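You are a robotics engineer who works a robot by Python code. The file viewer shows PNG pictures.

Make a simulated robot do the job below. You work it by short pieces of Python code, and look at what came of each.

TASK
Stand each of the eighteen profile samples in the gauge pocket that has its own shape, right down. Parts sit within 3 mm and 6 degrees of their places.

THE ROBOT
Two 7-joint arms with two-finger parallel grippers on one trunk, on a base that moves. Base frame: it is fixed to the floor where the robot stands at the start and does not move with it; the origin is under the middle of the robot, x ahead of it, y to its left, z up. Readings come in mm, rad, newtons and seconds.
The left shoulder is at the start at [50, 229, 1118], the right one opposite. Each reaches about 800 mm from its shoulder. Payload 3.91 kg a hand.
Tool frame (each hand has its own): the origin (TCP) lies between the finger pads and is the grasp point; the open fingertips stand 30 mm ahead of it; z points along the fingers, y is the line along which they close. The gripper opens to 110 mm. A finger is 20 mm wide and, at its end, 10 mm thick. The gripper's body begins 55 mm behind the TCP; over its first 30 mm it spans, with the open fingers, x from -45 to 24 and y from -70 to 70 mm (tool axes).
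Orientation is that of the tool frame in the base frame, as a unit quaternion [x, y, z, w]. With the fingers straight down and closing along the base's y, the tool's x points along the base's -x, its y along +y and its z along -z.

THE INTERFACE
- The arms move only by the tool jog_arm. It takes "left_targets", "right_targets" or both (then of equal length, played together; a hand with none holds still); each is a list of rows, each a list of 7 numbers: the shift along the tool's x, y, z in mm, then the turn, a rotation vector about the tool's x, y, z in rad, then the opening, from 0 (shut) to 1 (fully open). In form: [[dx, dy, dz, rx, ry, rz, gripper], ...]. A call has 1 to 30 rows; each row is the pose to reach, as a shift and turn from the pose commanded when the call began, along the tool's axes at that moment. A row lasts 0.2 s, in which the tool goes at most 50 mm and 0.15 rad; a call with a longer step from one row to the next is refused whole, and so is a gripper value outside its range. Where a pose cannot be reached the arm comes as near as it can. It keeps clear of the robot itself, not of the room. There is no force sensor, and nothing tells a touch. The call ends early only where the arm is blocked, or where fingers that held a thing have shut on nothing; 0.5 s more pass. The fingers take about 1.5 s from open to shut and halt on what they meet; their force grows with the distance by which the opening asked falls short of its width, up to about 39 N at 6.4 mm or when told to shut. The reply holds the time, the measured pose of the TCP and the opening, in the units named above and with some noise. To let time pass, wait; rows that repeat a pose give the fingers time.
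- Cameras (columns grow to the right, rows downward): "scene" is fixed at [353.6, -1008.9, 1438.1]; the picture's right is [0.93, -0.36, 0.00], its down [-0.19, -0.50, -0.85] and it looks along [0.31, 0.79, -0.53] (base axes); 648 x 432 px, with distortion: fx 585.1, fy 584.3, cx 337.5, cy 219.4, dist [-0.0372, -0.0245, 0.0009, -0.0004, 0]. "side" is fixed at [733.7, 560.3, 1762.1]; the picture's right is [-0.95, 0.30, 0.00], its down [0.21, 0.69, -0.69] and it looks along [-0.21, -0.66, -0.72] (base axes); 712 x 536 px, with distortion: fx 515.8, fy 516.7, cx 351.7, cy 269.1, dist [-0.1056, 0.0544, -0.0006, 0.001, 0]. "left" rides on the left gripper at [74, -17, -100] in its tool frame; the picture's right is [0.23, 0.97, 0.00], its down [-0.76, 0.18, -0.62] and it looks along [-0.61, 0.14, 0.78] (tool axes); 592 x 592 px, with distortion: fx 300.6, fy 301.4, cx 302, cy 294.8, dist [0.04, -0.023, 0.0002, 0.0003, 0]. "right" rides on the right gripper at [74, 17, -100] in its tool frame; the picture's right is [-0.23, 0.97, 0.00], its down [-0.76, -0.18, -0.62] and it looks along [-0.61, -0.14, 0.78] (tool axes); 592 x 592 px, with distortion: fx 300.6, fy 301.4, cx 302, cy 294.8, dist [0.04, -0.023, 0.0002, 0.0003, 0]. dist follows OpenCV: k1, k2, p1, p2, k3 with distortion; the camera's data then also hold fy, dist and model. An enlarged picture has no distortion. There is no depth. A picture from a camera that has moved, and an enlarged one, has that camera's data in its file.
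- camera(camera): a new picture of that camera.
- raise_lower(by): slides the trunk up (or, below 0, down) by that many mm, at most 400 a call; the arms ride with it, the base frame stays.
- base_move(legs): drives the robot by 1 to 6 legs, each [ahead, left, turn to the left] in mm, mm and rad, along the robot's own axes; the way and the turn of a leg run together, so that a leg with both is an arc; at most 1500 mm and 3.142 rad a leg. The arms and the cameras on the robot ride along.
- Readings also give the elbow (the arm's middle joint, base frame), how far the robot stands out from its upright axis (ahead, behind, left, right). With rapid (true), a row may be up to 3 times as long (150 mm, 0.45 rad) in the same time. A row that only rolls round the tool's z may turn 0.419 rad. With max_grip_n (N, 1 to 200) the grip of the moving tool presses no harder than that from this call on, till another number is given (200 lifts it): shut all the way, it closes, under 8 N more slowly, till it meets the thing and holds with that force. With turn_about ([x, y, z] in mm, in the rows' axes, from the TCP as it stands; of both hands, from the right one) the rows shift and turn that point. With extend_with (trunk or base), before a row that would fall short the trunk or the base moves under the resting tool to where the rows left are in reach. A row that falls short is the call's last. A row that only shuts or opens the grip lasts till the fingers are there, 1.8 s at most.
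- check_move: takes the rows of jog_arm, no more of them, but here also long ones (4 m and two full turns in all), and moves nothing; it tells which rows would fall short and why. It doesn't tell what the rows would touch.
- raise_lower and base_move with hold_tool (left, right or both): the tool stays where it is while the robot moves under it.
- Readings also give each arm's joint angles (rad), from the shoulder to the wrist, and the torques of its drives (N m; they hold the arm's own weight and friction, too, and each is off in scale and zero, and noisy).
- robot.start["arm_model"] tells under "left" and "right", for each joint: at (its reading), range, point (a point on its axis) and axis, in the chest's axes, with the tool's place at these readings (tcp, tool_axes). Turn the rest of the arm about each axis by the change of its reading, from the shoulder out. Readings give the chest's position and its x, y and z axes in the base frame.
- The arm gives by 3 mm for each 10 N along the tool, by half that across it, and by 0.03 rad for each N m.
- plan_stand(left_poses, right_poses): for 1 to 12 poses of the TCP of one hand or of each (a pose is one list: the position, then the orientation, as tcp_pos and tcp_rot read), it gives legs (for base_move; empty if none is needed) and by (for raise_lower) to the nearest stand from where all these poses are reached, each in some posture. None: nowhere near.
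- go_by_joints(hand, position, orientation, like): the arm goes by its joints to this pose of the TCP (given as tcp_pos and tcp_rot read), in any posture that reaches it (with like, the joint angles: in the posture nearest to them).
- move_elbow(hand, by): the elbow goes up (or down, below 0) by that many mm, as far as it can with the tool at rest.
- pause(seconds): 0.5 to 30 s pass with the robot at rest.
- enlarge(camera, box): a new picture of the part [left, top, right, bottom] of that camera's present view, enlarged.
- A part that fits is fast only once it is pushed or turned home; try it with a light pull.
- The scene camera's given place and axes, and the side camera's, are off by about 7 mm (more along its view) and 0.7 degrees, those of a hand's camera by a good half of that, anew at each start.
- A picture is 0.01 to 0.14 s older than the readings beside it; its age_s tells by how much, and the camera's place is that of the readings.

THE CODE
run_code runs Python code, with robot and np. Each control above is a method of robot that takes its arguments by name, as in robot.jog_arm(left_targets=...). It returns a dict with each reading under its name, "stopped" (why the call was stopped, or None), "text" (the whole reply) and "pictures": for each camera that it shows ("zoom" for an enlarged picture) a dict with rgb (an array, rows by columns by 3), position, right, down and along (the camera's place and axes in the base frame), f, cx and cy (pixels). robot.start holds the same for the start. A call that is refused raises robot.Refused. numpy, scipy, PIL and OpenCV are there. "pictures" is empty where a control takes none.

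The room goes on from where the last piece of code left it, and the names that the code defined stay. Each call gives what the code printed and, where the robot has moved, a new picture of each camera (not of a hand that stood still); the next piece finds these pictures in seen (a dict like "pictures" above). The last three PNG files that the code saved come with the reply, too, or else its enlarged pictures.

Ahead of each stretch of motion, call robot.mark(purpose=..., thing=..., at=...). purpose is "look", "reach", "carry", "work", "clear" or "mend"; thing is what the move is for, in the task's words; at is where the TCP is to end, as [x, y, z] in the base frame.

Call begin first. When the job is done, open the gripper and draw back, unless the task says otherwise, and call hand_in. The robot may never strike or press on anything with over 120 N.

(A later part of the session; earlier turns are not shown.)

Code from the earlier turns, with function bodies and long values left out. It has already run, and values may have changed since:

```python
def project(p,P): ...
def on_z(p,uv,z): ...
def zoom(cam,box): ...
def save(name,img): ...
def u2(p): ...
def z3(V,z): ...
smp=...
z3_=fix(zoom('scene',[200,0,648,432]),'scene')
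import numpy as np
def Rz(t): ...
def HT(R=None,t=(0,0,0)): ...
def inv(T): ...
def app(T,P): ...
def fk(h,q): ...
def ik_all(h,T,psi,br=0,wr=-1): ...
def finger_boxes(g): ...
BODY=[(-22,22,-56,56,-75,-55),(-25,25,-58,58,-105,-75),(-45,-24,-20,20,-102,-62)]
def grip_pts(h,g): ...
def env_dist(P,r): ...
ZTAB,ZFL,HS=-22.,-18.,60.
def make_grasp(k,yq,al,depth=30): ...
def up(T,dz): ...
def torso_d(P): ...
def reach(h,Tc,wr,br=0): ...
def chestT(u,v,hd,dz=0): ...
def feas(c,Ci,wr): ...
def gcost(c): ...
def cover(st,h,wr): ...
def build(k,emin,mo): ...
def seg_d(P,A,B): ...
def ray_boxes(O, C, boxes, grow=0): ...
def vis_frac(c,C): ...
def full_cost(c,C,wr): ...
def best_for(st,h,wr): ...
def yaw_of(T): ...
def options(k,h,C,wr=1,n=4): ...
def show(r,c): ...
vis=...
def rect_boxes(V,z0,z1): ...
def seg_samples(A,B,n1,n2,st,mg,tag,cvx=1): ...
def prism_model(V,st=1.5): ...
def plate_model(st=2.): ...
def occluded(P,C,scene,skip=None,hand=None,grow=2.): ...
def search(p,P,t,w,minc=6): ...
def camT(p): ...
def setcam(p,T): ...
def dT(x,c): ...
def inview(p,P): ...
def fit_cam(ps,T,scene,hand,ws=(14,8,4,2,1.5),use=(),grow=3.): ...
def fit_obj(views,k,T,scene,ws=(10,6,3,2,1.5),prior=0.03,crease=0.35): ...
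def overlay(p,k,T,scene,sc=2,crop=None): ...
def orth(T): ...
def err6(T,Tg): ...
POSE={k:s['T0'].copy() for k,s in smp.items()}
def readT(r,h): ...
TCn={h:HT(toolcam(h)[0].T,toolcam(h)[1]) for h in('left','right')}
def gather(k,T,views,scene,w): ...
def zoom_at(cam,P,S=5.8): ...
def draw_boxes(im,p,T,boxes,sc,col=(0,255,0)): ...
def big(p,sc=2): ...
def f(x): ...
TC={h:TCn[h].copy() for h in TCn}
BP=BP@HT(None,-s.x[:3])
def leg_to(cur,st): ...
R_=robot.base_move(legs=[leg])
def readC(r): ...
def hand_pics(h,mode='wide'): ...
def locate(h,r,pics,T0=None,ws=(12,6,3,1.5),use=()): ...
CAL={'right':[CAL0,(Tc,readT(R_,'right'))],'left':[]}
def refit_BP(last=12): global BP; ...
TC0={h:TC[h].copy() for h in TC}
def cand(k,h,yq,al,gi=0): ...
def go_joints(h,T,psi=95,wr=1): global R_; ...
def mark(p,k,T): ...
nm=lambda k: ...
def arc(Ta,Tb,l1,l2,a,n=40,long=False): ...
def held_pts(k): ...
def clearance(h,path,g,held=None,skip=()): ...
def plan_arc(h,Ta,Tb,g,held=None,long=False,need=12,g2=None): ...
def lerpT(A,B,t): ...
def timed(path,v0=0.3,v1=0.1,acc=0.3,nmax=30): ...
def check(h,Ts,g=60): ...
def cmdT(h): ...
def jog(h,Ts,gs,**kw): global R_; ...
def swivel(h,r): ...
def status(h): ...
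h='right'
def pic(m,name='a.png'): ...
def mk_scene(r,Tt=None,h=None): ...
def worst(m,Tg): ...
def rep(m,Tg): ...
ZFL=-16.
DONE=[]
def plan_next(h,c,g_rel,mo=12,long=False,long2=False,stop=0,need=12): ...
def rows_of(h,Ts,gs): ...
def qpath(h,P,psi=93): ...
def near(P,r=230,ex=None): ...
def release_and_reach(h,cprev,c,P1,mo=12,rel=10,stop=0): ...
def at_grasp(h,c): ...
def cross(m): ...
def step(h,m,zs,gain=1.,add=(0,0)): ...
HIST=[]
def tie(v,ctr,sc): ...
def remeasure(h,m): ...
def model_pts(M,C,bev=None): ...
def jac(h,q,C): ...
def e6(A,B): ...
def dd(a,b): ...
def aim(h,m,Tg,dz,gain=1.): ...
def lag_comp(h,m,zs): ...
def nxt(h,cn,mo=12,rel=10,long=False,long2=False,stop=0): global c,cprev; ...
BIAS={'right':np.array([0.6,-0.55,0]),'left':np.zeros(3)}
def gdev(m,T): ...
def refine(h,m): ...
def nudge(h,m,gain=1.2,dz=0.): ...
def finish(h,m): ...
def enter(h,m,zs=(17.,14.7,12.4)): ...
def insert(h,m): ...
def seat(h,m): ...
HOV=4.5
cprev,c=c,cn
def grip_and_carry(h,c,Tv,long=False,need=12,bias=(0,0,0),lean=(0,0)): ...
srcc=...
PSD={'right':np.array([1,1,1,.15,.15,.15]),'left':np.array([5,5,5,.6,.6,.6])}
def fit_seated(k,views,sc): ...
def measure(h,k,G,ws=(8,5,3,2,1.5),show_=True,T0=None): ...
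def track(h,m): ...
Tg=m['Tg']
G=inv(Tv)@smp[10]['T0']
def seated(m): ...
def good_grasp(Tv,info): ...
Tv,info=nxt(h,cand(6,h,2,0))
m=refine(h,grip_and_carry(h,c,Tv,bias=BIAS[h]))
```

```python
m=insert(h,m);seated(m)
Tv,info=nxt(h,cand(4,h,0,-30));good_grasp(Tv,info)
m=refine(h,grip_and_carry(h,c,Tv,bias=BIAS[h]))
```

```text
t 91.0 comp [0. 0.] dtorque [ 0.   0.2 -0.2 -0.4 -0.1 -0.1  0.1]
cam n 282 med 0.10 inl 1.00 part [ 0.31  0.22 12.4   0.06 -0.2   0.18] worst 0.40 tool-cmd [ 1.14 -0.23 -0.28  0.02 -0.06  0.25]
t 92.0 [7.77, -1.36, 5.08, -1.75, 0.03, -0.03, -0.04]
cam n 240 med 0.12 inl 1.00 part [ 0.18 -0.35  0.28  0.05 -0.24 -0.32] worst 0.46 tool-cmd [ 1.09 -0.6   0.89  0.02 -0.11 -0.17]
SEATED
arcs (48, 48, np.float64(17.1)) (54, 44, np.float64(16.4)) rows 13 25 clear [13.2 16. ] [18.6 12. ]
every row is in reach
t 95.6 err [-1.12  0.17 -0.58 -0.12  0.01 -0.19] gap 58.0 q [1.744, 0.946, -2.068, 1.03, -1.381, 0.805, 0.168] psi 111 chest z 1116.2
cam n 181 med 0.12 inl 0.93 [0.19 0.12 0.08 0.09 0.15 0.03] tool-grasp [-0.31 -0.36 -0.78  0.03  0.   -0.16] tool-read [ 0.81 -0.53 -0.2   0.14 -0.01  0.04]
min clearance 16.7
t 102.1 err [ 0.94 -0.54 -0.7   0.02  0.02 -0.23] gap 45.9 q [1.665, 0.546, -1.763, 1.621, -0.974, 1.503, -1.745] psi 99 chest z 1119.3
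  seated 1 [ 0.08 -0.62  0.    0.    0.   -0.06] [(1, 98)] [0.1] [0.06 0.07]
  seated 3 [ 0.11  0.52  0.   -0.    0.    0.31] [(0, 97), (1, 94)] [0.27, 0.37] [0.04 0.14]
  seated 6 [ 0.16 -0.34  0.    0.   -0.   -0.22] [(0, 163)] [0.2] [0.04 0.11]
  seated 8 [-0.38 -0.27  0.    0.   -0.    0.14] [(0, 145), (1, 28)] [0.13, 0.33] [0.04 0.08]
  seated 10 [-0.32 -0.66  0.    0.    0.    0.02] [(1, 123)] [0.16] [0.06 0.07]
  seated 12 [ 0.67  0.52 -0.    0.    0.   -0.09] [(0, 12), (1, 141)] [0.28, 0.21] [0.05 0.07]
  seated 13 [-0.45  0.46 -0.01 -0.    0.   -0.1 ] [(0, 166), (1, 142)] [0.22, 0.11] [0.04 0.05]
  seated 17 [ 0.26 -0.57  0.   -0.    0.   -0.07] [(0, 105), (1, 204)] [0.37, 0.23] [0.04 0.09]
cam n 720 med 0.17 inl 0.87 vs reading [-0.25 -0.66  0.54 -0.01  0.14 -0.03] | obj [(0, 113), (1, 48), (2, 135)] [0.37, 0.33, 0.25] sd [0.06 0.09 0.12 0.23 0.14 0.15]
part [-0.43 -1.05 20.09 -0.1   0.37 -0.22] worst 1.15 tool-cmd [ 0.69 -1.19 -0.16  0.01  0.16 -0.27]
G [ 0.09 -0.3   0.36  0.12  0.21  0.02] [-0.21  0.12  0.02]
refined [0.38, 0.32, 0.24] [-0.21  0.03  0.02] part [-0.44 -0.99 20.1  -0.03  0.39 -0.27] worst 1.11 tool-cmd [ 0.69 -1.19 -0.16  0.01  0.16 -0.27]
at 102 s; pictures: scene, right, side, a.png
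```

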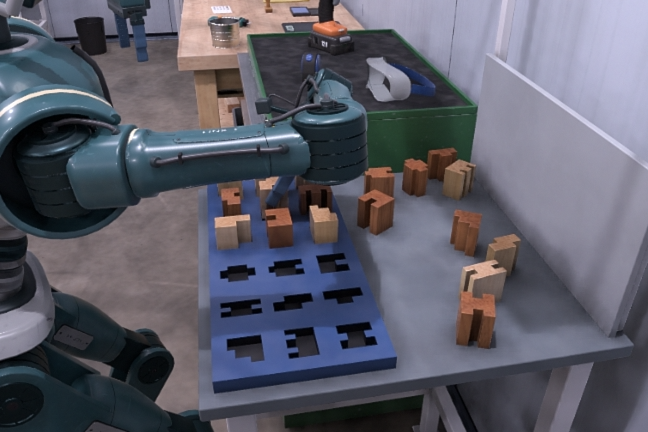

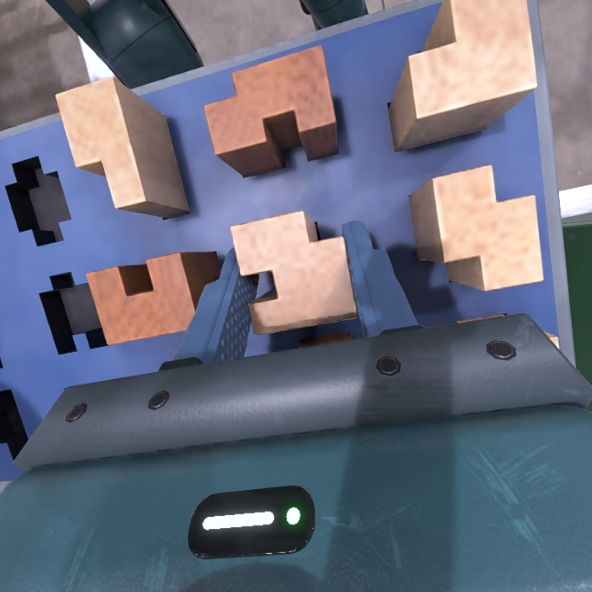

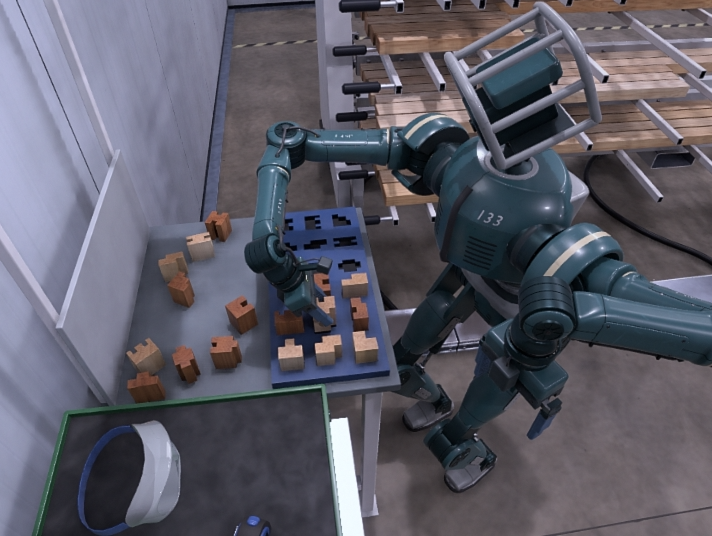

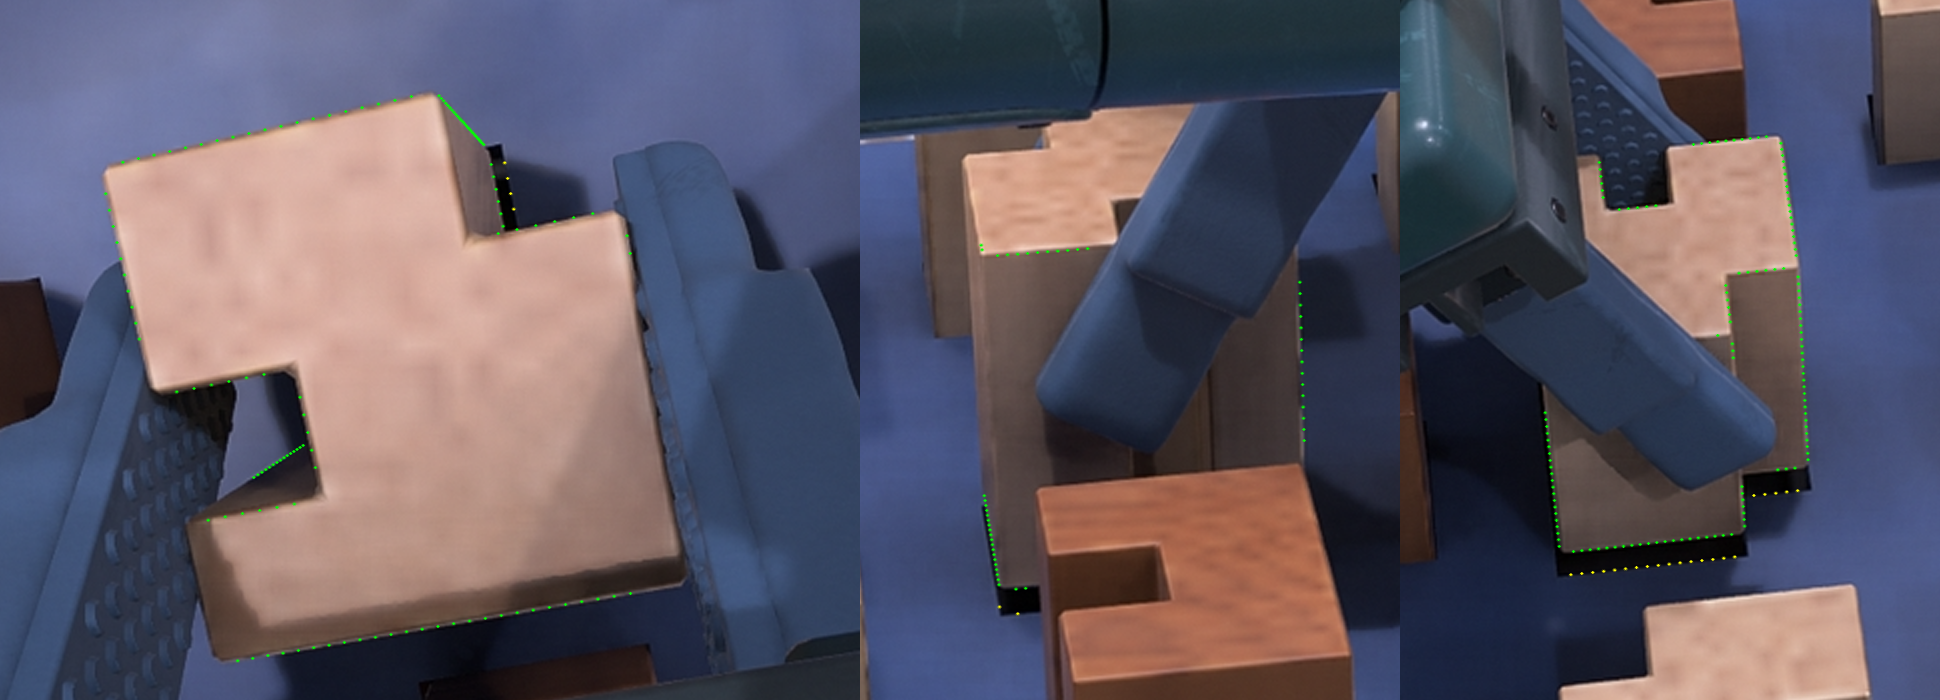

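```python
m=insert(h,m);seated(m)
CA=inv(BP)@readC(R_);stL=(-275,285,-30)
for k in(16,11,15,7,5,2,9,14,18):
    for r,x in options(k,'right',CA,1,2): show(r,x)
    for r,x in options(k,'left',chestT(*stL),1,3): show(r,x)
save('a.png',m['pics'][0]['rgb'][::3,::3])
```

```text
t 103.0 comp [0. 0.] dtorque [-0.5 -1.  -0.1 -0.5  0.   0.  -0.1]
cam n 695 med 0.17 inl 0.87 part [ 0.12  0.43 12.78 -0.03  0.4   0.2 ] worst 0.51 tool-cmd [ 0.82 -0.74  0.21  0.01  0.17 -0.06]
t 103.8 [9.23, 0.44, 5.35, -0.39, 0.01, -0.28, 0.01]
cam n 627 med 0.20 inl 0.86 part [ 0.31  0.34  0.12 -0.04  0.38  0.24] worst 0.44 tool-cmd [ 1.03 -0.63  1.23 -0.    0.15  0.05]
SEATED
   16 r (0, 0, 0) cost 1.4 w 40 sc 564 e 98 cam 177>180 q7 -2.1 -1.6 q2 0.2 1.1 D 571 281 vis [0.1 0.9] {17: 10} {}
   16 r (2, 0, 0) cost 1.4 w 40 sc 564 e 98 cam -3>-0 q7 1.1 1.5 q2 0.2 1.1 D 571 281 vis [0.1 0.9] {17: 10} {}
   16 l (0, 0, 0) cost 1.6 w 40 sc 564 e 98 cam 177>180 q7 -2.3 -1.3 q2 1.3 0.7 D 449 338 vis [1. 0.] {17: 10} {}
   16 l (2, 0, 0) cost 1.6 w 40 sc 564 e 98 cam -3>-0 q7 0.8 1.9 q2 1.3 0.7 D 449 338 vis [1. 0.] {17: 10} {}
   16 l (0, -10, 0) cost 1.9 w 40 sc 542 e 99 cam 177>180 q7 -2.4 -1.4 q2 1.2 0.8 D 485 364 vis [1. 0.] {} {}
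   11 r (0, 0, 0) cost 1.4 w 48 sc 564 e 153 cam 34>180 q7 0.6 -1.8 q2 0.6 1.1 D 497 350 vis [0.7 0.8] {} {}
   11 r (0, 10, 0) cost 1.7 w 48 sc 543 e 136 cam 34>180 q7 0.5 -1.7 q2 0.5 1.1 D 532 317 vis [0.8 0.9] {} {}
   11 l (2, 0, 0) cost 1.5 w 48 sc 564 e 190 cam -146>-0 q7 -1.4 1.6 q2 1.1 0.8 D 434 392 vis [1. 0.] {} {}
   11 l (2, -10, 0) cost 1.8 w 48 sc 543 e 166 cam -146>-0 q7 -1.6 1.8 q2 1.1 0.8 D 457 365 vis [1. 0.] {} {}
   11 l (2, 10, 0) cost 1.9 w 48 sc 541 e 199 cam -146>-0 q7 -1.3 1.5 q2 1.1 0.8 D 411 422 vis [1. 0.] {} {}
   15 r (1, 30, 1) cost 3.3 w 54 sc 461 e 87 cam -162>90 q7 -2.2 0.5 q2 0.3 0.7 D 554 273 vis [1.  0.4] {} {16: 3}
   15 r (1, 35, 1) cost 3.6 w 54 sc 461 e 90 cam -162>90 q7 -2.1 0.5 q2 0.3 0.6 D 539 286 vis [1.  0.2] {} {16: 3}
   15 l (2, 0, 0) cost 1.2 w 40 sc 566 e 79 cam -72>-0 q7 -0.7 2.2 q2 1.1 0.6 D 530 288 vis [1. 0.] {} {}
   15 l (0, 0, 1) cost 1.3 w 40 sc 566 e 55 cam 108>-0 q7 2.5 2.2 q2 1.1 0.6 D 530 288 vis [1. 0.] {} {}
   15 l (2, 0, 1) cost 1.3 w 40 sc 566 e 79 cam -72>180 q7 -0.7 -1.0 q2 1.1 0.6 D 530 288 vis [1. 0.] {} {}
   7 r (2, -30, 1) cost 3.8 w 32 sc 513 e 53 cam 9>180 q7 0.7 -2.1 q2 0.9 1.3 D 515 367 vis [0.3 1. ] {} {}
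   7 r (2, -40, 1) cost 3.8 w 32 sc 509 e 67 cam 9>180 q7 0.9 -2.2 q2 1.0 1.3 D 488 398 vis [0.1 1. ] {} {}
   7 l (0, 30, 0) cost 2.1 w 32 sc 515 e 69 cam -171>180 q7 -1.9 -0.9 q2 0.4 0.3 D 572 353 vis [1. 0.] {} {}
   7 l (2, -30, 0) cost 2.1 w 32 sc 513 e 59 cam 9>-0 q7 1.3 2.2 q2 0.4 0.3 D 572 353 vis [1. 0.] {} {}
   7 l (0, 20, 0) cost 2.1 w 32 sc 528 e 71 cam -171>180 q7 -2.1 -1.0 q2 0.3 0.4 D 595 365 vis [1. 0.] {} {}
   5 l (0, 20, 1) cost 2.0 w 32 sc 577 e 133 cam -170>-0 q7 -1.8 1.8 q2 0.2 0.5 D 579 399 vis [1. 0.] {} {}
   5 l (0, 20, 0) cost 2.0 w 32 sc 577 e 133 cam -170>180 q7 -1.8 -0.7 q2 0.2 0.2 D 579 337 vis [1. 0.] {} {}
   5 l (2, -20, 0) cost 2.0 w 32 sc 577 e 97 cam 10>-0 q7 1.3 2.4 q2 0.2 0.2 D 579 337 vis [1. 0.] {} {}
   2 r (0, -20, 1) cost 4.9 w 46 sc 577 e 138 cam 69>-0 q7 -0.9 1.0 q2 1.3 1.3 D 507 280 vis [0.9 1. ] {3: 0} {}
   2 r (3, -20, 0) cost 5.2 w 48 sc 385 e 144 cam -21>90 q7 1.2 -1.1 q2 1.3 1.4 D 448 371 vis [0.7 1. ] {5: 10} {}
   2 l (3, -30, 1) cost 1.9 w 48 sc 441 e 148 cam -21>-90 q7 1.1 0.1 q2 0.2 0.5 D 551 444 vis [1. 0.] {5: 9} {}
   2 l (3, -40, 1) cost 2.0 w 48 sc 482 e 156 cam -21>-90 q7 1.3 0.1 q2 0.3 0.6 D 527 427 vis [1. 0.] {5: 10} {}
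   2 l (3, -20, 1) cost 2.1 w 48 sc 385 e 130 cam -21>-90 q7 0.9 0.1 q2 0.2 0.5 D 573 461 vis [1. 0.] {5: 10} {}
   9 r (3, -30, 0) cost 5.1 w 46 sc 440 e 71 cam 59>90 q7 -0.5 -1.2 q2 0.8 0.9 D 538 252 vis [0.5 1. ] {} {}
   9 r (3, -40, 0) cost 5.1 w 46 sc 421 e 74 cam 59>90 q7 -0.5 -1.4 q2 0.9 0.8 D 523 276 vis [0.2 1. ] {} {}
   9 l (1, 0, 0) cost 1.5 w 46 sc 482 e 55 cam -121>-90 q7 -1.5 0.5 q2 0.5 0.2 D 592 428 vis [1. 0.] {} {}
   9 l (2, 0, 0) cost 1.9 w 37 sc 406 e 20 cam -31>-0 q7 0.2 2.1 q2 0.5 0.1 D 585 433 vis [1. 0.] {} {}
   9 l (2, -10, 0) cost 2.3 w 48 sc 345 e 25 cam -31>-0 q7 0.3 2.1 q2 0.6 0.1 D 570 433 vis [0.9 0. ] {} {}
   14 l (2, 20, 0) cost 1.9 w 54 sc 577 e 20 cam 128>-0 q7 2.6 1.5 q2 1.0 0.2 D 572 513 vis [1. 0.] {} {}
   14 l (0, -30, 0) cost 2.0 w 54 sc 592 e 16 cam -52>180 q7 -0.6 -1.7 q2 1.1 0.2 D 556 533 vis [1. 0.] {} {}
   14 l (1, -20, 0) cost 2.0 w 40 sc 453 e 25 cam 38>-90 q7 1.3 0.3 q2 0.9 0.4 D 561 410 vis [1. 0.] {} {}
   18 l (0, 20, 0) cost 1.6 w 32 sc 526 e 36 cam -175>180 q7 -2.5 -1.2 q2 1.1 0.5 D 539 406 vis [1. 0.] {14: 5} {}
   18 l (2, -20, 0) cost 1.7 w 32 sc 527 e 13 cam 5>-0 q7 0.6 1.9 q2 1.1 0.5 D 538 406 vis [1. 0.] {14: 5} {}
   18 l (0, 10, 0) cost 1.8 w 32 sc 516 e 35 cam -175>180 q7 -2.7 -1.4 q2 1.0 0.5 D 571 426 vis [1. 0.] {14: 5} {}
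at 104 s; pictures: scene, right, side, a.png
```

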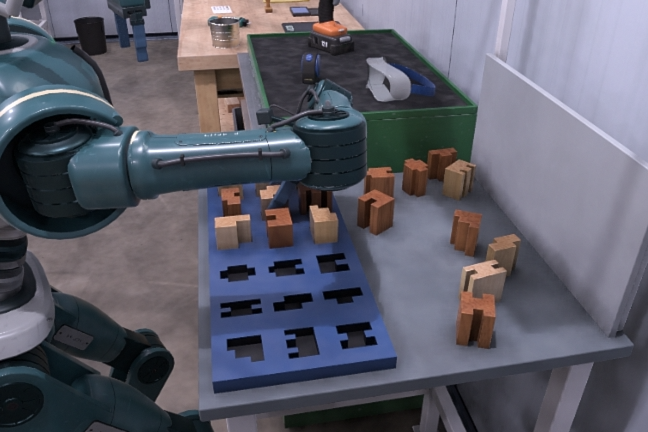

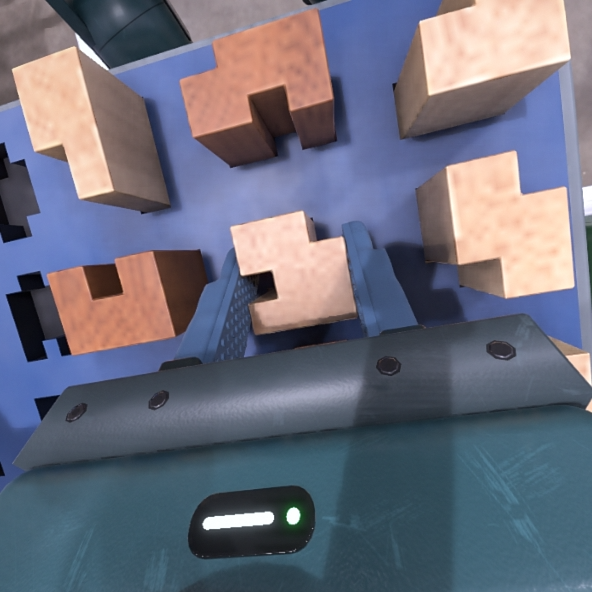

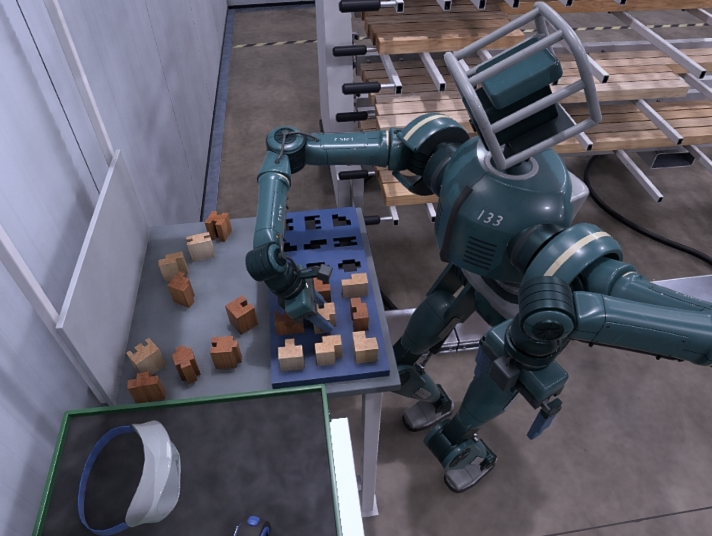

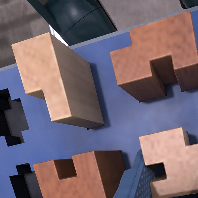

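```python
Tv,info=nxt(h,cand(16,h,0,0));good_grasp(Tv,info)
m=refine(h,grip_and_carry(h,c,Tv,bias=BIAS[h]))
```

```text
arcs (48, 42, np.float64(13.4)) (42, 32, np.float64(12.3)) rows 10 11 clear [11.3 27.1] [30. 14.]
every row is in reach
t 107.4 err [ 0.49  0.69 -0.7  -0.01  0.23  0.18] gap 51.5 q [1.651, 0.204, -1.845, 0.857, -1.339, 1.431, -2.079] psi 105 chest z 1118.1
cam n 261 med 0.18 inl 0.93 [0.12 0.06 0.06 0.05 0.08 0.03] tool-grasp [ 0.39  0.17 -0.29 -0.02  0.26  0.11] tool-read [-0.09 -0.52  0.41 -0.01  0.03 -0.07]
min clearance 12.3
t 111.1 err [ 0.93  1.21 -0.21 -0.03  0.09  0.12] gap 39.2 q [1.932, 1.145, -1.939, 2.316, -1.482, 1.445, -1.618] psi 98 chest z 1117.9
cam n 385 med 0.12 inl 0.96 vs reading [-0.2  -0.86  0.07  0.05 -0.03  0.02] | obj [(0, 144), (2, 140)] [0.37, 0.32] sd [0.09 0.09 0.1  0.22 0.19 0.22]
part [ 0.12  0.65 20.22  0.39  0.36  0.21] worst 0.75 tool-cmd [ 0.73  0.35 -0.14  0.02  0.06  0.14]
G [-0.15 -0.12  0.14 -0.36  0.3  -0.08] [-0.41 -0.36 -0.07]
refined [0.6, 0.42] [-0.22 -0.07  0.16] part [ 0.03  0.61 20.36  0.1   0.36 -0.02] worst 0.62 tool-cmd [ 0.73  0.35 -0.14  0.02  0.06  0.14]
at 111 s; pictures: scene, right, side, a.png
```

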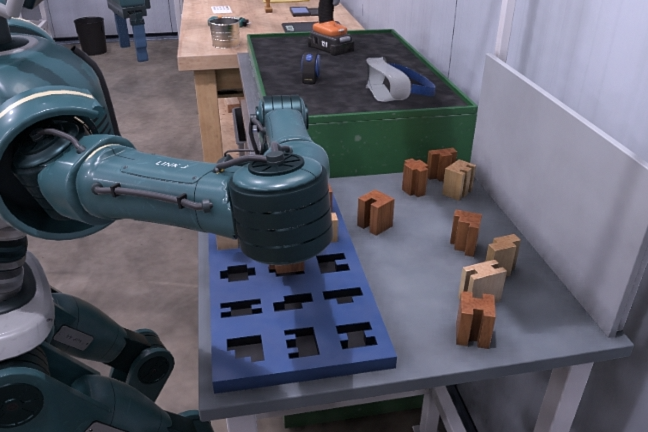

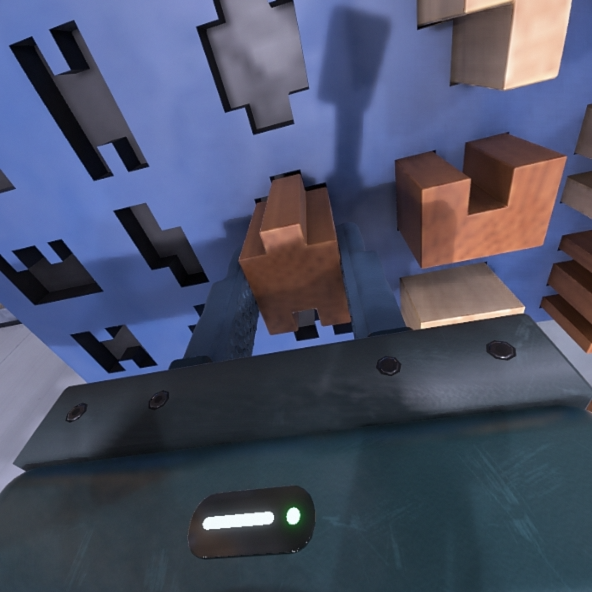

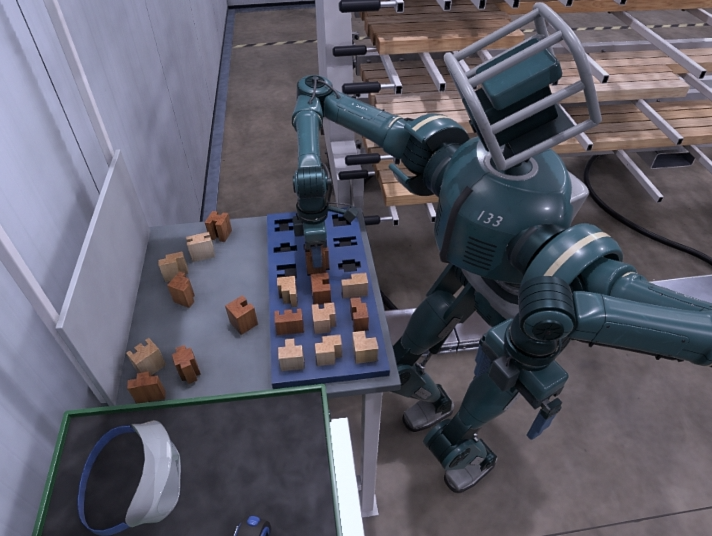

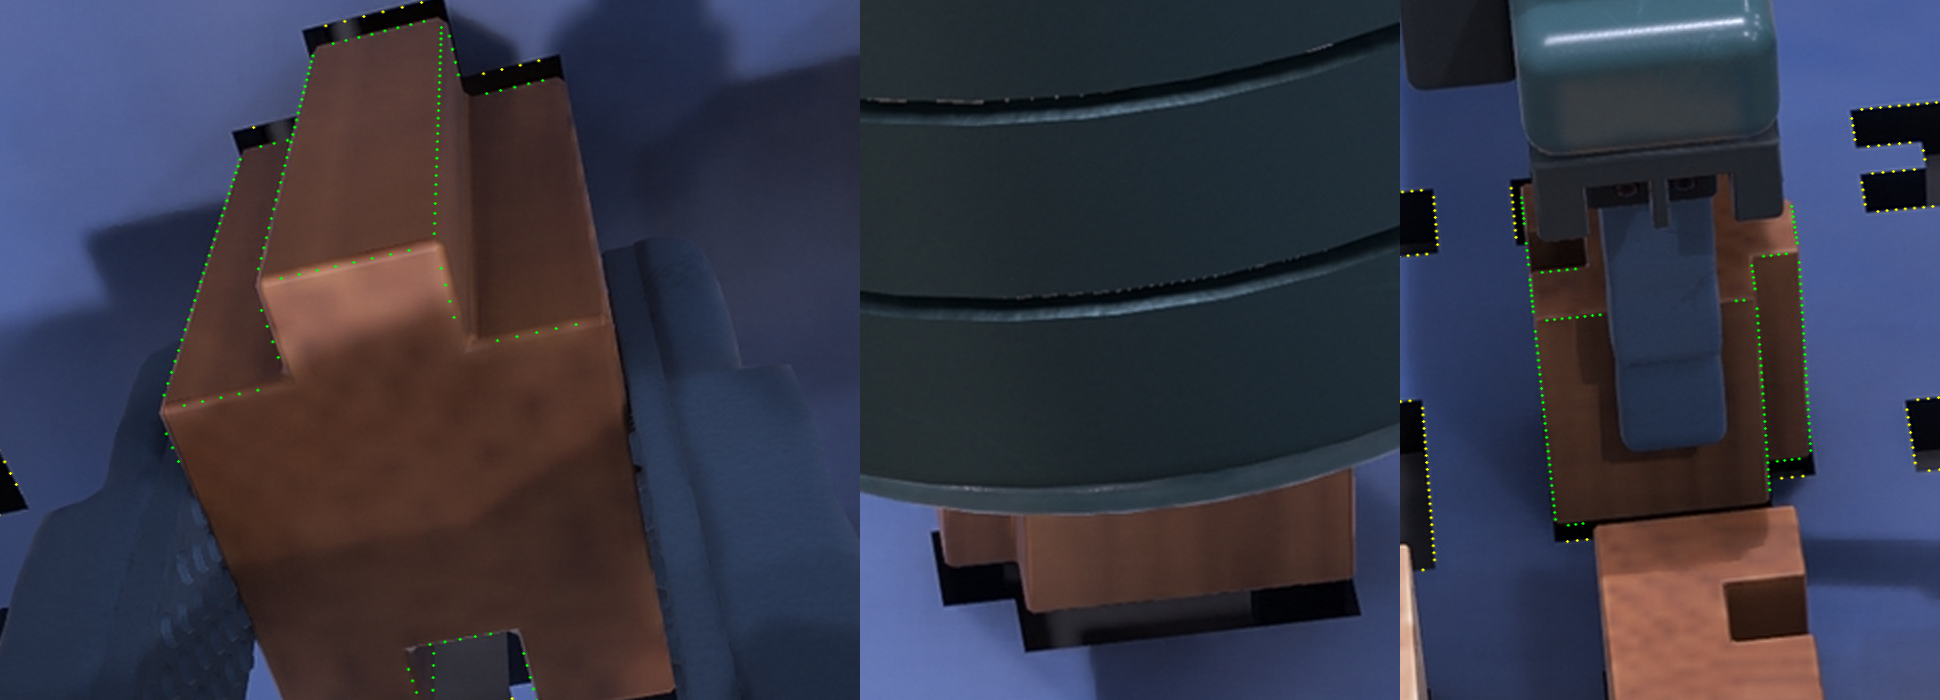

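```python
m=finish(h,enter(h,m));seated(m);DONE.append(16)
Tpark=up(cmdT(h),125);Ts=timed([cmdT(h),up(cmdT(h),50),Tpark]);t=check(h,Ts);print(t);assert t.startswith('every')
mark('clear',nm(16),Tpark);jog(h,[cmdT(h)],c['w']+10);jog(h,Ts,[c['w']+10]*3+[110]*(len(Ts)-3));status(h)
Cb=readC(R_);leg,Cn=leg_to([*Cb[:2,3],np.radians(yaw_of(Cb))],stL);print(leg)
mark('reach',nm(11),cand(11,'left',2,0)['Tp'])
R_=robot.base_move(legs=[leg]);print(R_['text'])
CB=inv(BP)@readC(R_);print(CB[:3,3],yaw_of(CB))
h='left';pics=hand_pics(h);save('a.png',np.hstack([p['rgb'] for p in pics]))
```

```text
t 111.9 comp [ 0.02 -0.06] dtorque [-0.5  0.1 -0.5  0.3 -0.2 -0.2 -0.1]
cam n 353 med 0.12 inl 0.95 part [ 0.07 -0.4  13.12  0.07  0.33 -0.08] worst 0.43 tool-cmd [ 0.75  0.04  0.58 -0.    0.03  0.08]
t 112.8 [4.86, -0.96, 3.68, -0.15, -0.05, 0.48, 0.21]
cam n 312 med 0.12 inl 0.95 part [-0.15 -0.56 -0.27  0.3   0.29  0.03] worst 0.57 tool-cmd [ 0.51 -0.52  1.21  0.23 -0.02  0.18]
SEATED
every row is in reach
t 115.0 err [ 0.8  -0.84  1.87  0.3   0.23  0.  ] gap 109.5 q [2.138, 1.131, -1.78, 2.239, -1.187, 1.662, -1.655] psi 94 chest z 1117.9
[2.252982244902154, -34.37664575522092, -0.9113446170622217]
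t: 117.6
left_tcp_pos: [613.8, -98.1, 1108.5]
left_tcp_rot: [0.348, 0.937, 0.0, 0.0]
left_finger_gap: 109.8
left_joint angles: [0.094, 2.018, 0.363, 2.169, -0.942, 1.667, -2.45]
left_joint torques: [4.9, 9.46, 2.77, -2.74, 0.05, -0.13, -0.04]
left_elbow: [548.5, 191.8, 1258.8]
right_tcp_pos: [267.3, -555.0, 1039.6]
right_tcp_rot: [0.522, 0.853, 0.003, -0.003]
right_finger_gap: 110.1
right_joint angles: [2.136, 1.131, -1.78, 2.239, -1.189, 1.662, -1.655]
right_joint torques: [6.09, -2.6, 5.02, -2.57, 0.05, 0.04, 0.07]
right_elbow: [-16.0, -650.2, 1193.3]
trunk travel left (down, up): [-337.0, 166.0]
robot x, y, heading: [175.0, -158.6, -0.708]
stands out: [377.0, 295.0, 579.0, 565.0]
chest position: [176.1, -156.4, 1117.0]
chest axes: [[0.7574, -0.653, 0.0], [0.653, 0.7574, 0.0005], [-0.0003, -0.0004, 1.0]]
[-276.55481389  285.09860126  245.40186662] -30.895256462653737
at 118 s; pictures: scene, right, left, side, a.png
```

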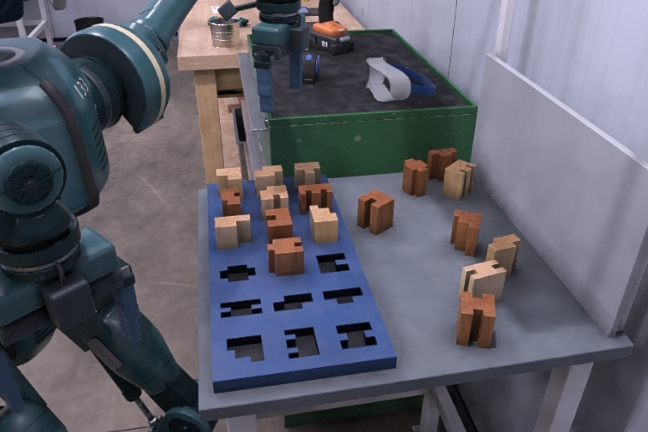

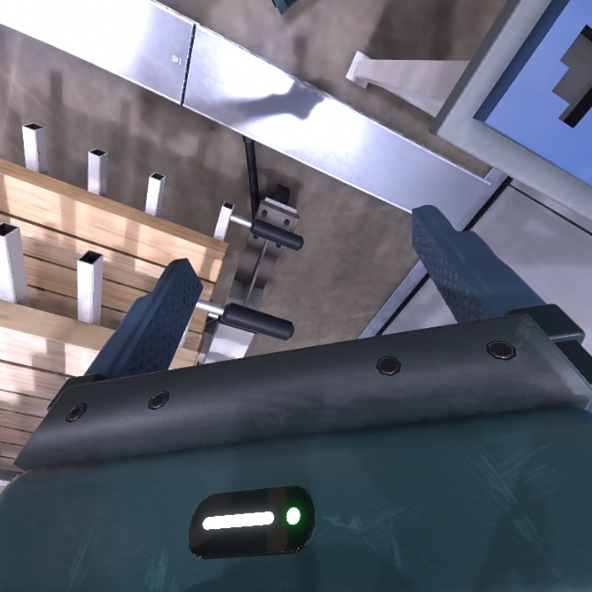

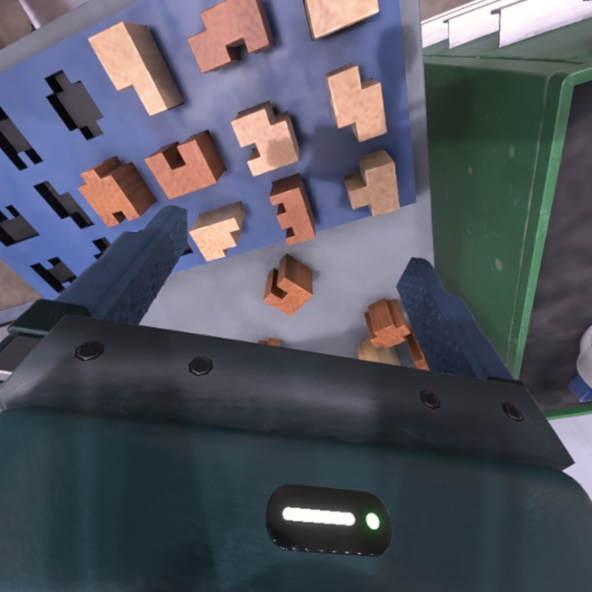

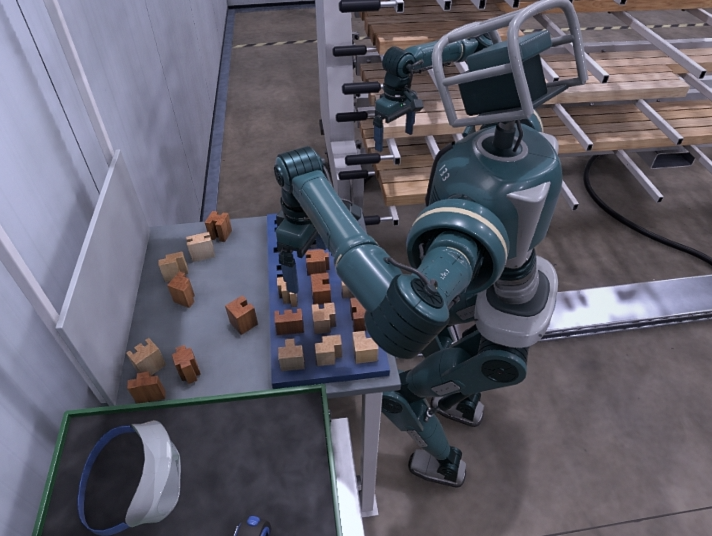

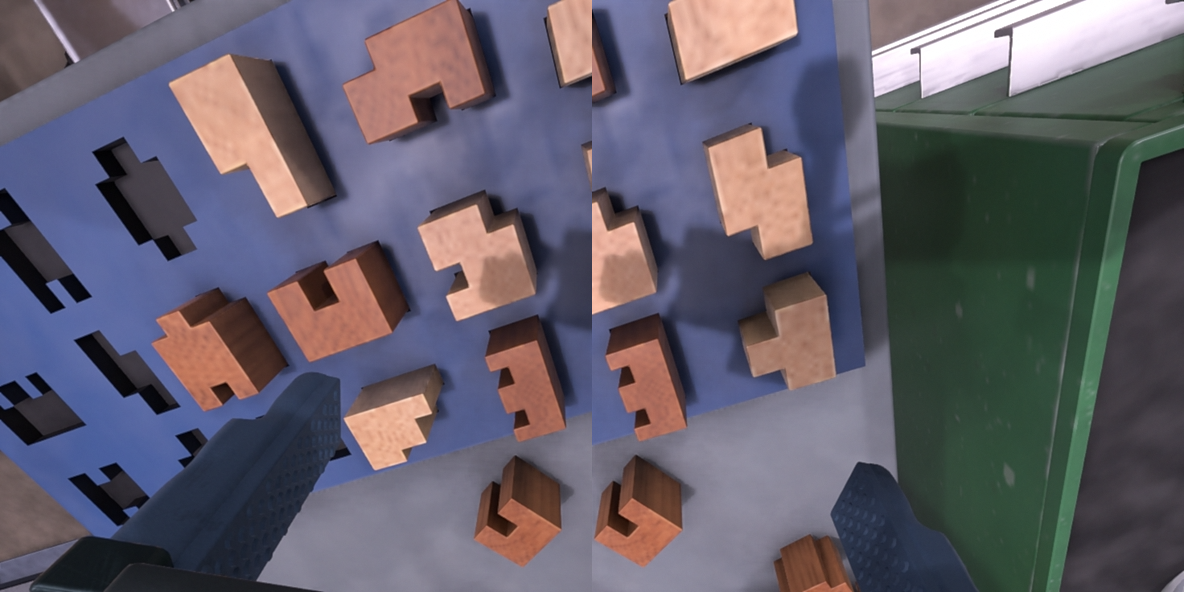

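```python
for k in DONE:
    Tg=min(smp[k]['Tg'],key=lambda T:abs(err6(POSE[k],T)[5]));e=err6(POSE[k],Tg);POSE[k]=HT(Rz(np.radians(e[5]))@Tg[:3,:3],Tg[:3,3]+[*np.clip(e[:2],-.5,.5),0])
Tt=inv(BP)@readT(R_,h);sc=mk_scene(R_,Tt,h)
Tc,info=fit_cam([dict(seen['left'],hand=h)],Tt@TC[h],sc,h,ws=(9,6,4,2),use=list(POSE))
Tc,info=fit_cam(pics,Tc,sc,h,ws=(4,2,1.5),use=list(POSE));print(info)
Tt2=lerpT(Tt,CB@fk(h,R_[h+'_joint angles'])[0],0.4);print(err6(Tt2,Tt).round(2));Tt2[:3,3]=Tt[:3,3]+[0,-0.65,0.3]
TC[h]=inv(Tt2)@Tc;print(err6(TC[h],TCn[h]).round(2))
gl=zoom('left',[30,90,560,500]);za=zoom_at('scene',Tt2[:3,3]+[0,0,10],4)
a=draw_boxes(big(gl),setcam(gl,TC[h]),np.eye(4),finger_boxes(110)+BODY[:1],2)[300:950];b=draw_boxes(big(za),za,Tt2,finger_boxes(110),2)[150:800,350:950]
save('a.png',np.hstack([a,b]))
c=cand(11,h,2,0);Tpre=up(c['Tp'],130);Q=ik_all(h,inv(CB)@Tpre,np.radians([100]),0,1)[0];print(Q)
q0=np.array(R_[h+'_joint angles'])
for t in np.linspace(0,1,9):
    T,S,E,W=fk(h,q0+(Q[0]-q0)*t);T=CB@T;gp=grip_pts(h,110);P=app(T,gp[:,:3])
    print(T[:3,3].round(),T[:3,2].round(2),app(CB,E).round(),round(env_dist(P,gp[:,3])),P[:,2].min().round())
```

```text
{'n': 1858, 'med': np.float64(0.2038936497216974), 'inl': np.float64(0.93756727664155), 'sd': array([0.09203242, 0.06268411, 0.04979172, 0.01790611, 0.02710636, 0.00895171])}
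[ 0.05 -0.77 -0.01  0.06  0.04  0.  ]
[ 1.01  0.34 -3.54  0.24 -0.02 -0.03]
[[ 2.18993111  1.03550755 -2.05316295  1.63731444 -1.2657374   1.61515232 -1.4773356 ]]
[145. 416. 237.] [-0.  0. -1.] [ 31. 690. 387.] 163 207.0
[170. 441. 226.] [-0.04 -0.14 -0.99] [ 21. 716. 346.] 130 187.0
[191. 451. 205.] [-0.08 -0.26 -0.96] [ 25. 726. 304.] 110 158.0
[209. 441. 181.] [-0.13 -0.35 -0.93] [ 43. 722. 268.] 108 129.0
[225. 416. 160.] [-0.18 -0.38 -0.91] [ 70. 705. 246.] 122 108.0
[239. 384. 146.] [-0.21 -0.35 -0.91] [ 99. 680. 242.] 145 97.0
[254. 356. 141.] [-0.2  -0.27 -0.94] [125. 651. 258.] 174 98.0
[274. 342. 147.] [-0.13 -0.15 -0.98] [141. 624. 292.] 195 110.0
[302. 348. 168.] [ 0.  0. -1.] [142. 602. 339.] 195 138.0
at 118 s; pictures: a.png
```

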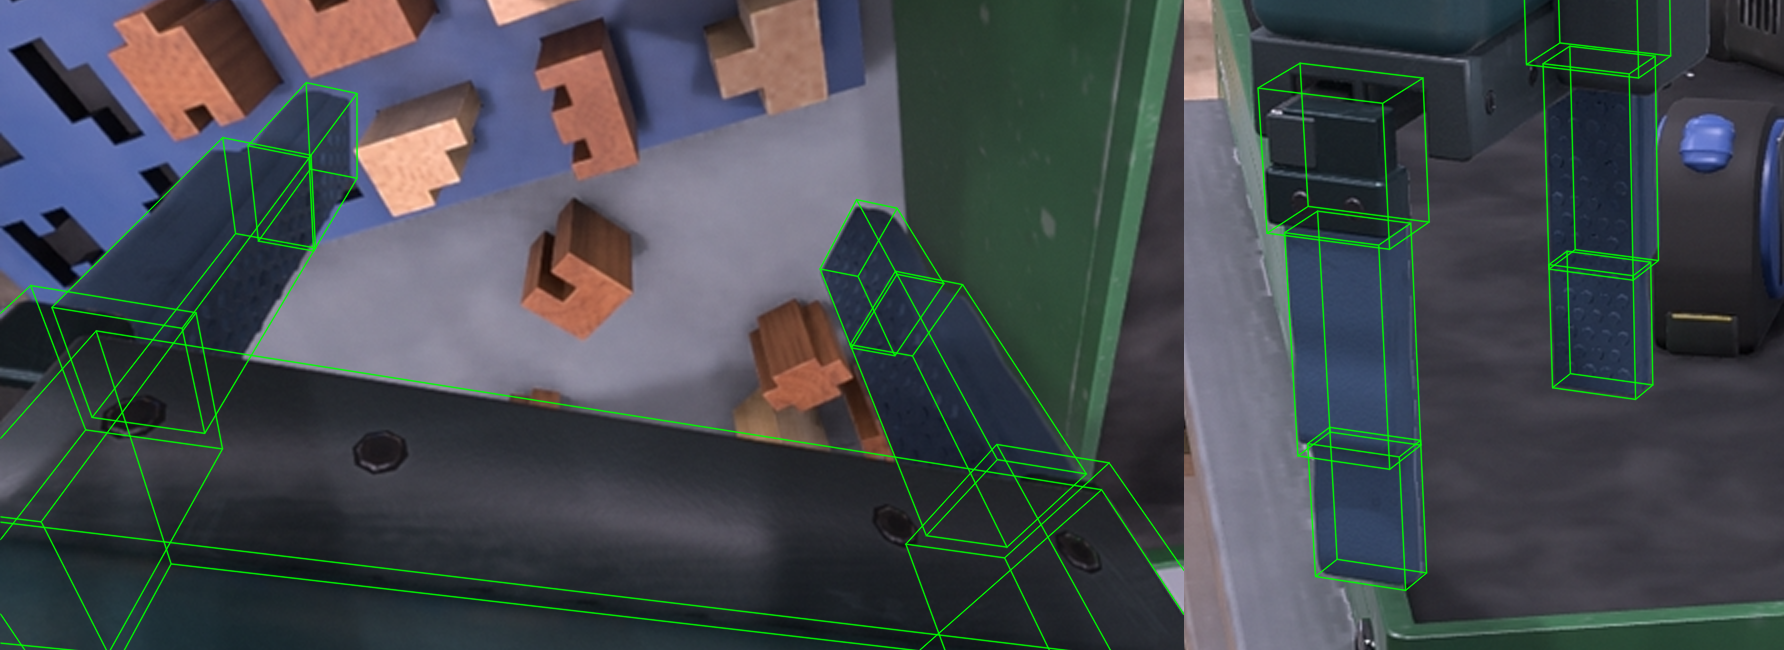

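```python
print('device',on_z(z3_,u2((555,172)),88).round(),'goggles',on_z(z3_,u2([(690,210),(750,205),(668,180)]),88).round())
TC0[h]=TC[h].copy();PSD[h]=np.array([1.2,1.2,1.2,.2,.2,.2]);CAL[h].append((Tc,readT(R_,h)))
mark('reach',nm(11),c['Tp']);Q=go_joints(h,up(c['Tp'],115),103);status(h)
Tv,info=at_grasp(h,dict(c,Tp=cmdT(h)))
e=err6(Tv,cmdT(h));assert abs(e[:3]).max()<3
Tp=c['Tp'].copy();Tp[:3,3]-=e[:3]*0.6
P1=timed([cmdT(h),up(Tp,50),Tp],v0=0.2,acc=0.2);P2,inf=plan_arc(h,c['Tp'],up(c['Tq'],16+HOV),c['w'],(11,c['G']))
t=check(h,P1+timed(P2)+[c['Tq']]);print(t,clearance(h,P1,c['w']+14,skip=[11]).round());assert t.startswith('every')
jog(h,P1,c['w']+14);status(h);Tv,info=at_grasp(h,c);good_grasp(Tv,info)
m=grip_and_carry(h,c,Tv);cross(m)
```

```text
device [[259. 840.  88.]] goggles [[391. 687.  88.]
 [464. 692.  88.]
 [390. 790.  88.]]
t 122.0 err [ 1.24 -0.05 -0.1   0.    0.   -0.01] gap 109.8 q [2.168, 1.04, -2.066, 1.651, -1.279, 1.58, -1.475] psi 101 chest z 1116.6
cam n 798 med 0.24 inl 0.85 [0.12 0.11 0.06 0.05 0.05 0.01] tool-grasp [ 0.06  0.24 -0.59 -0.23  0.15 -0.01] tool-read [-1.17  0.28 -0.49 -0.23  0.15 -0.  ]
every row is in reach [205. 205.  30.  30.  30.  30.]
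t 123.6 err [-0.79 -0.27 -0.45  0.    0.   -0.12] gap 62.3 q [1.969, 1.056, -2.154, 1.707, -1.407, 1.318, -1.438] psi 107 chest z 1117.9
cam n 343 med 0.19 inl 0.80 [0.09 0.1  0.07 0.09 0.06 0.02] tool-grasp [-1.87 -0.61 -0.53 -0.31  0.1  -0.06] tool-read [-1.05 -0.21 -0.43 -0.31  0.1   0.06]
min clearance 13.3
t 129.6 err [ 0.75  0.86 -0.07 -0.1   0.14 -0.11] gap 47.7 q [2.079, 0.695, -2.197, 1.883, -1.272, 1.197, 1.548] psi 117 chest z 1117.6
cam n 224 med 0.07 inl 1.00 vs reading [ 1.25 -1.28 -0.79  0.01  0.09  0.05] | obj [(0, 224), (1, 198)] [0.29, 0.34] sd [0.06 0.06 0.06 0.12 0.15 0.16]
part [ 2.16  0.08 19.55  0.14 -0.15 -0.35] worst 2.31 tool-cmd [ 2.   -0.42 -0.85 -0.09  0.22 -0.06]
G [ 0.4  -0.59  0.1   0.23  0.37  0.29] [-0.42  0.23  0.29]
[0] [ 2.21  0.08 19.69  0.13 -0.03 -0.24] [0.24] [0.08 0.07 0.13 0.13 0.3  0.23]
[1, 2] [ 2.58  2.26 17.56 -0.63  0.08 -0.25] [0.25] [0.38 1.84 1.48 0.78 0.21 0.4 ]
[0, 1] [ 2.16  0.08 19.55  0.14 -0.15 -0.35] [0.28, 0.34] [0.06 0.06 0.06 0.12 0.15 0.16]
[0, 2] [ 2.21  0.08 19.69  0.13 -0.03 -0.24] [0.24] [0.08 0.07 0.13 0.13 0.3  0.23]
at 130 s; pictures: scene, left, side, a.png
```

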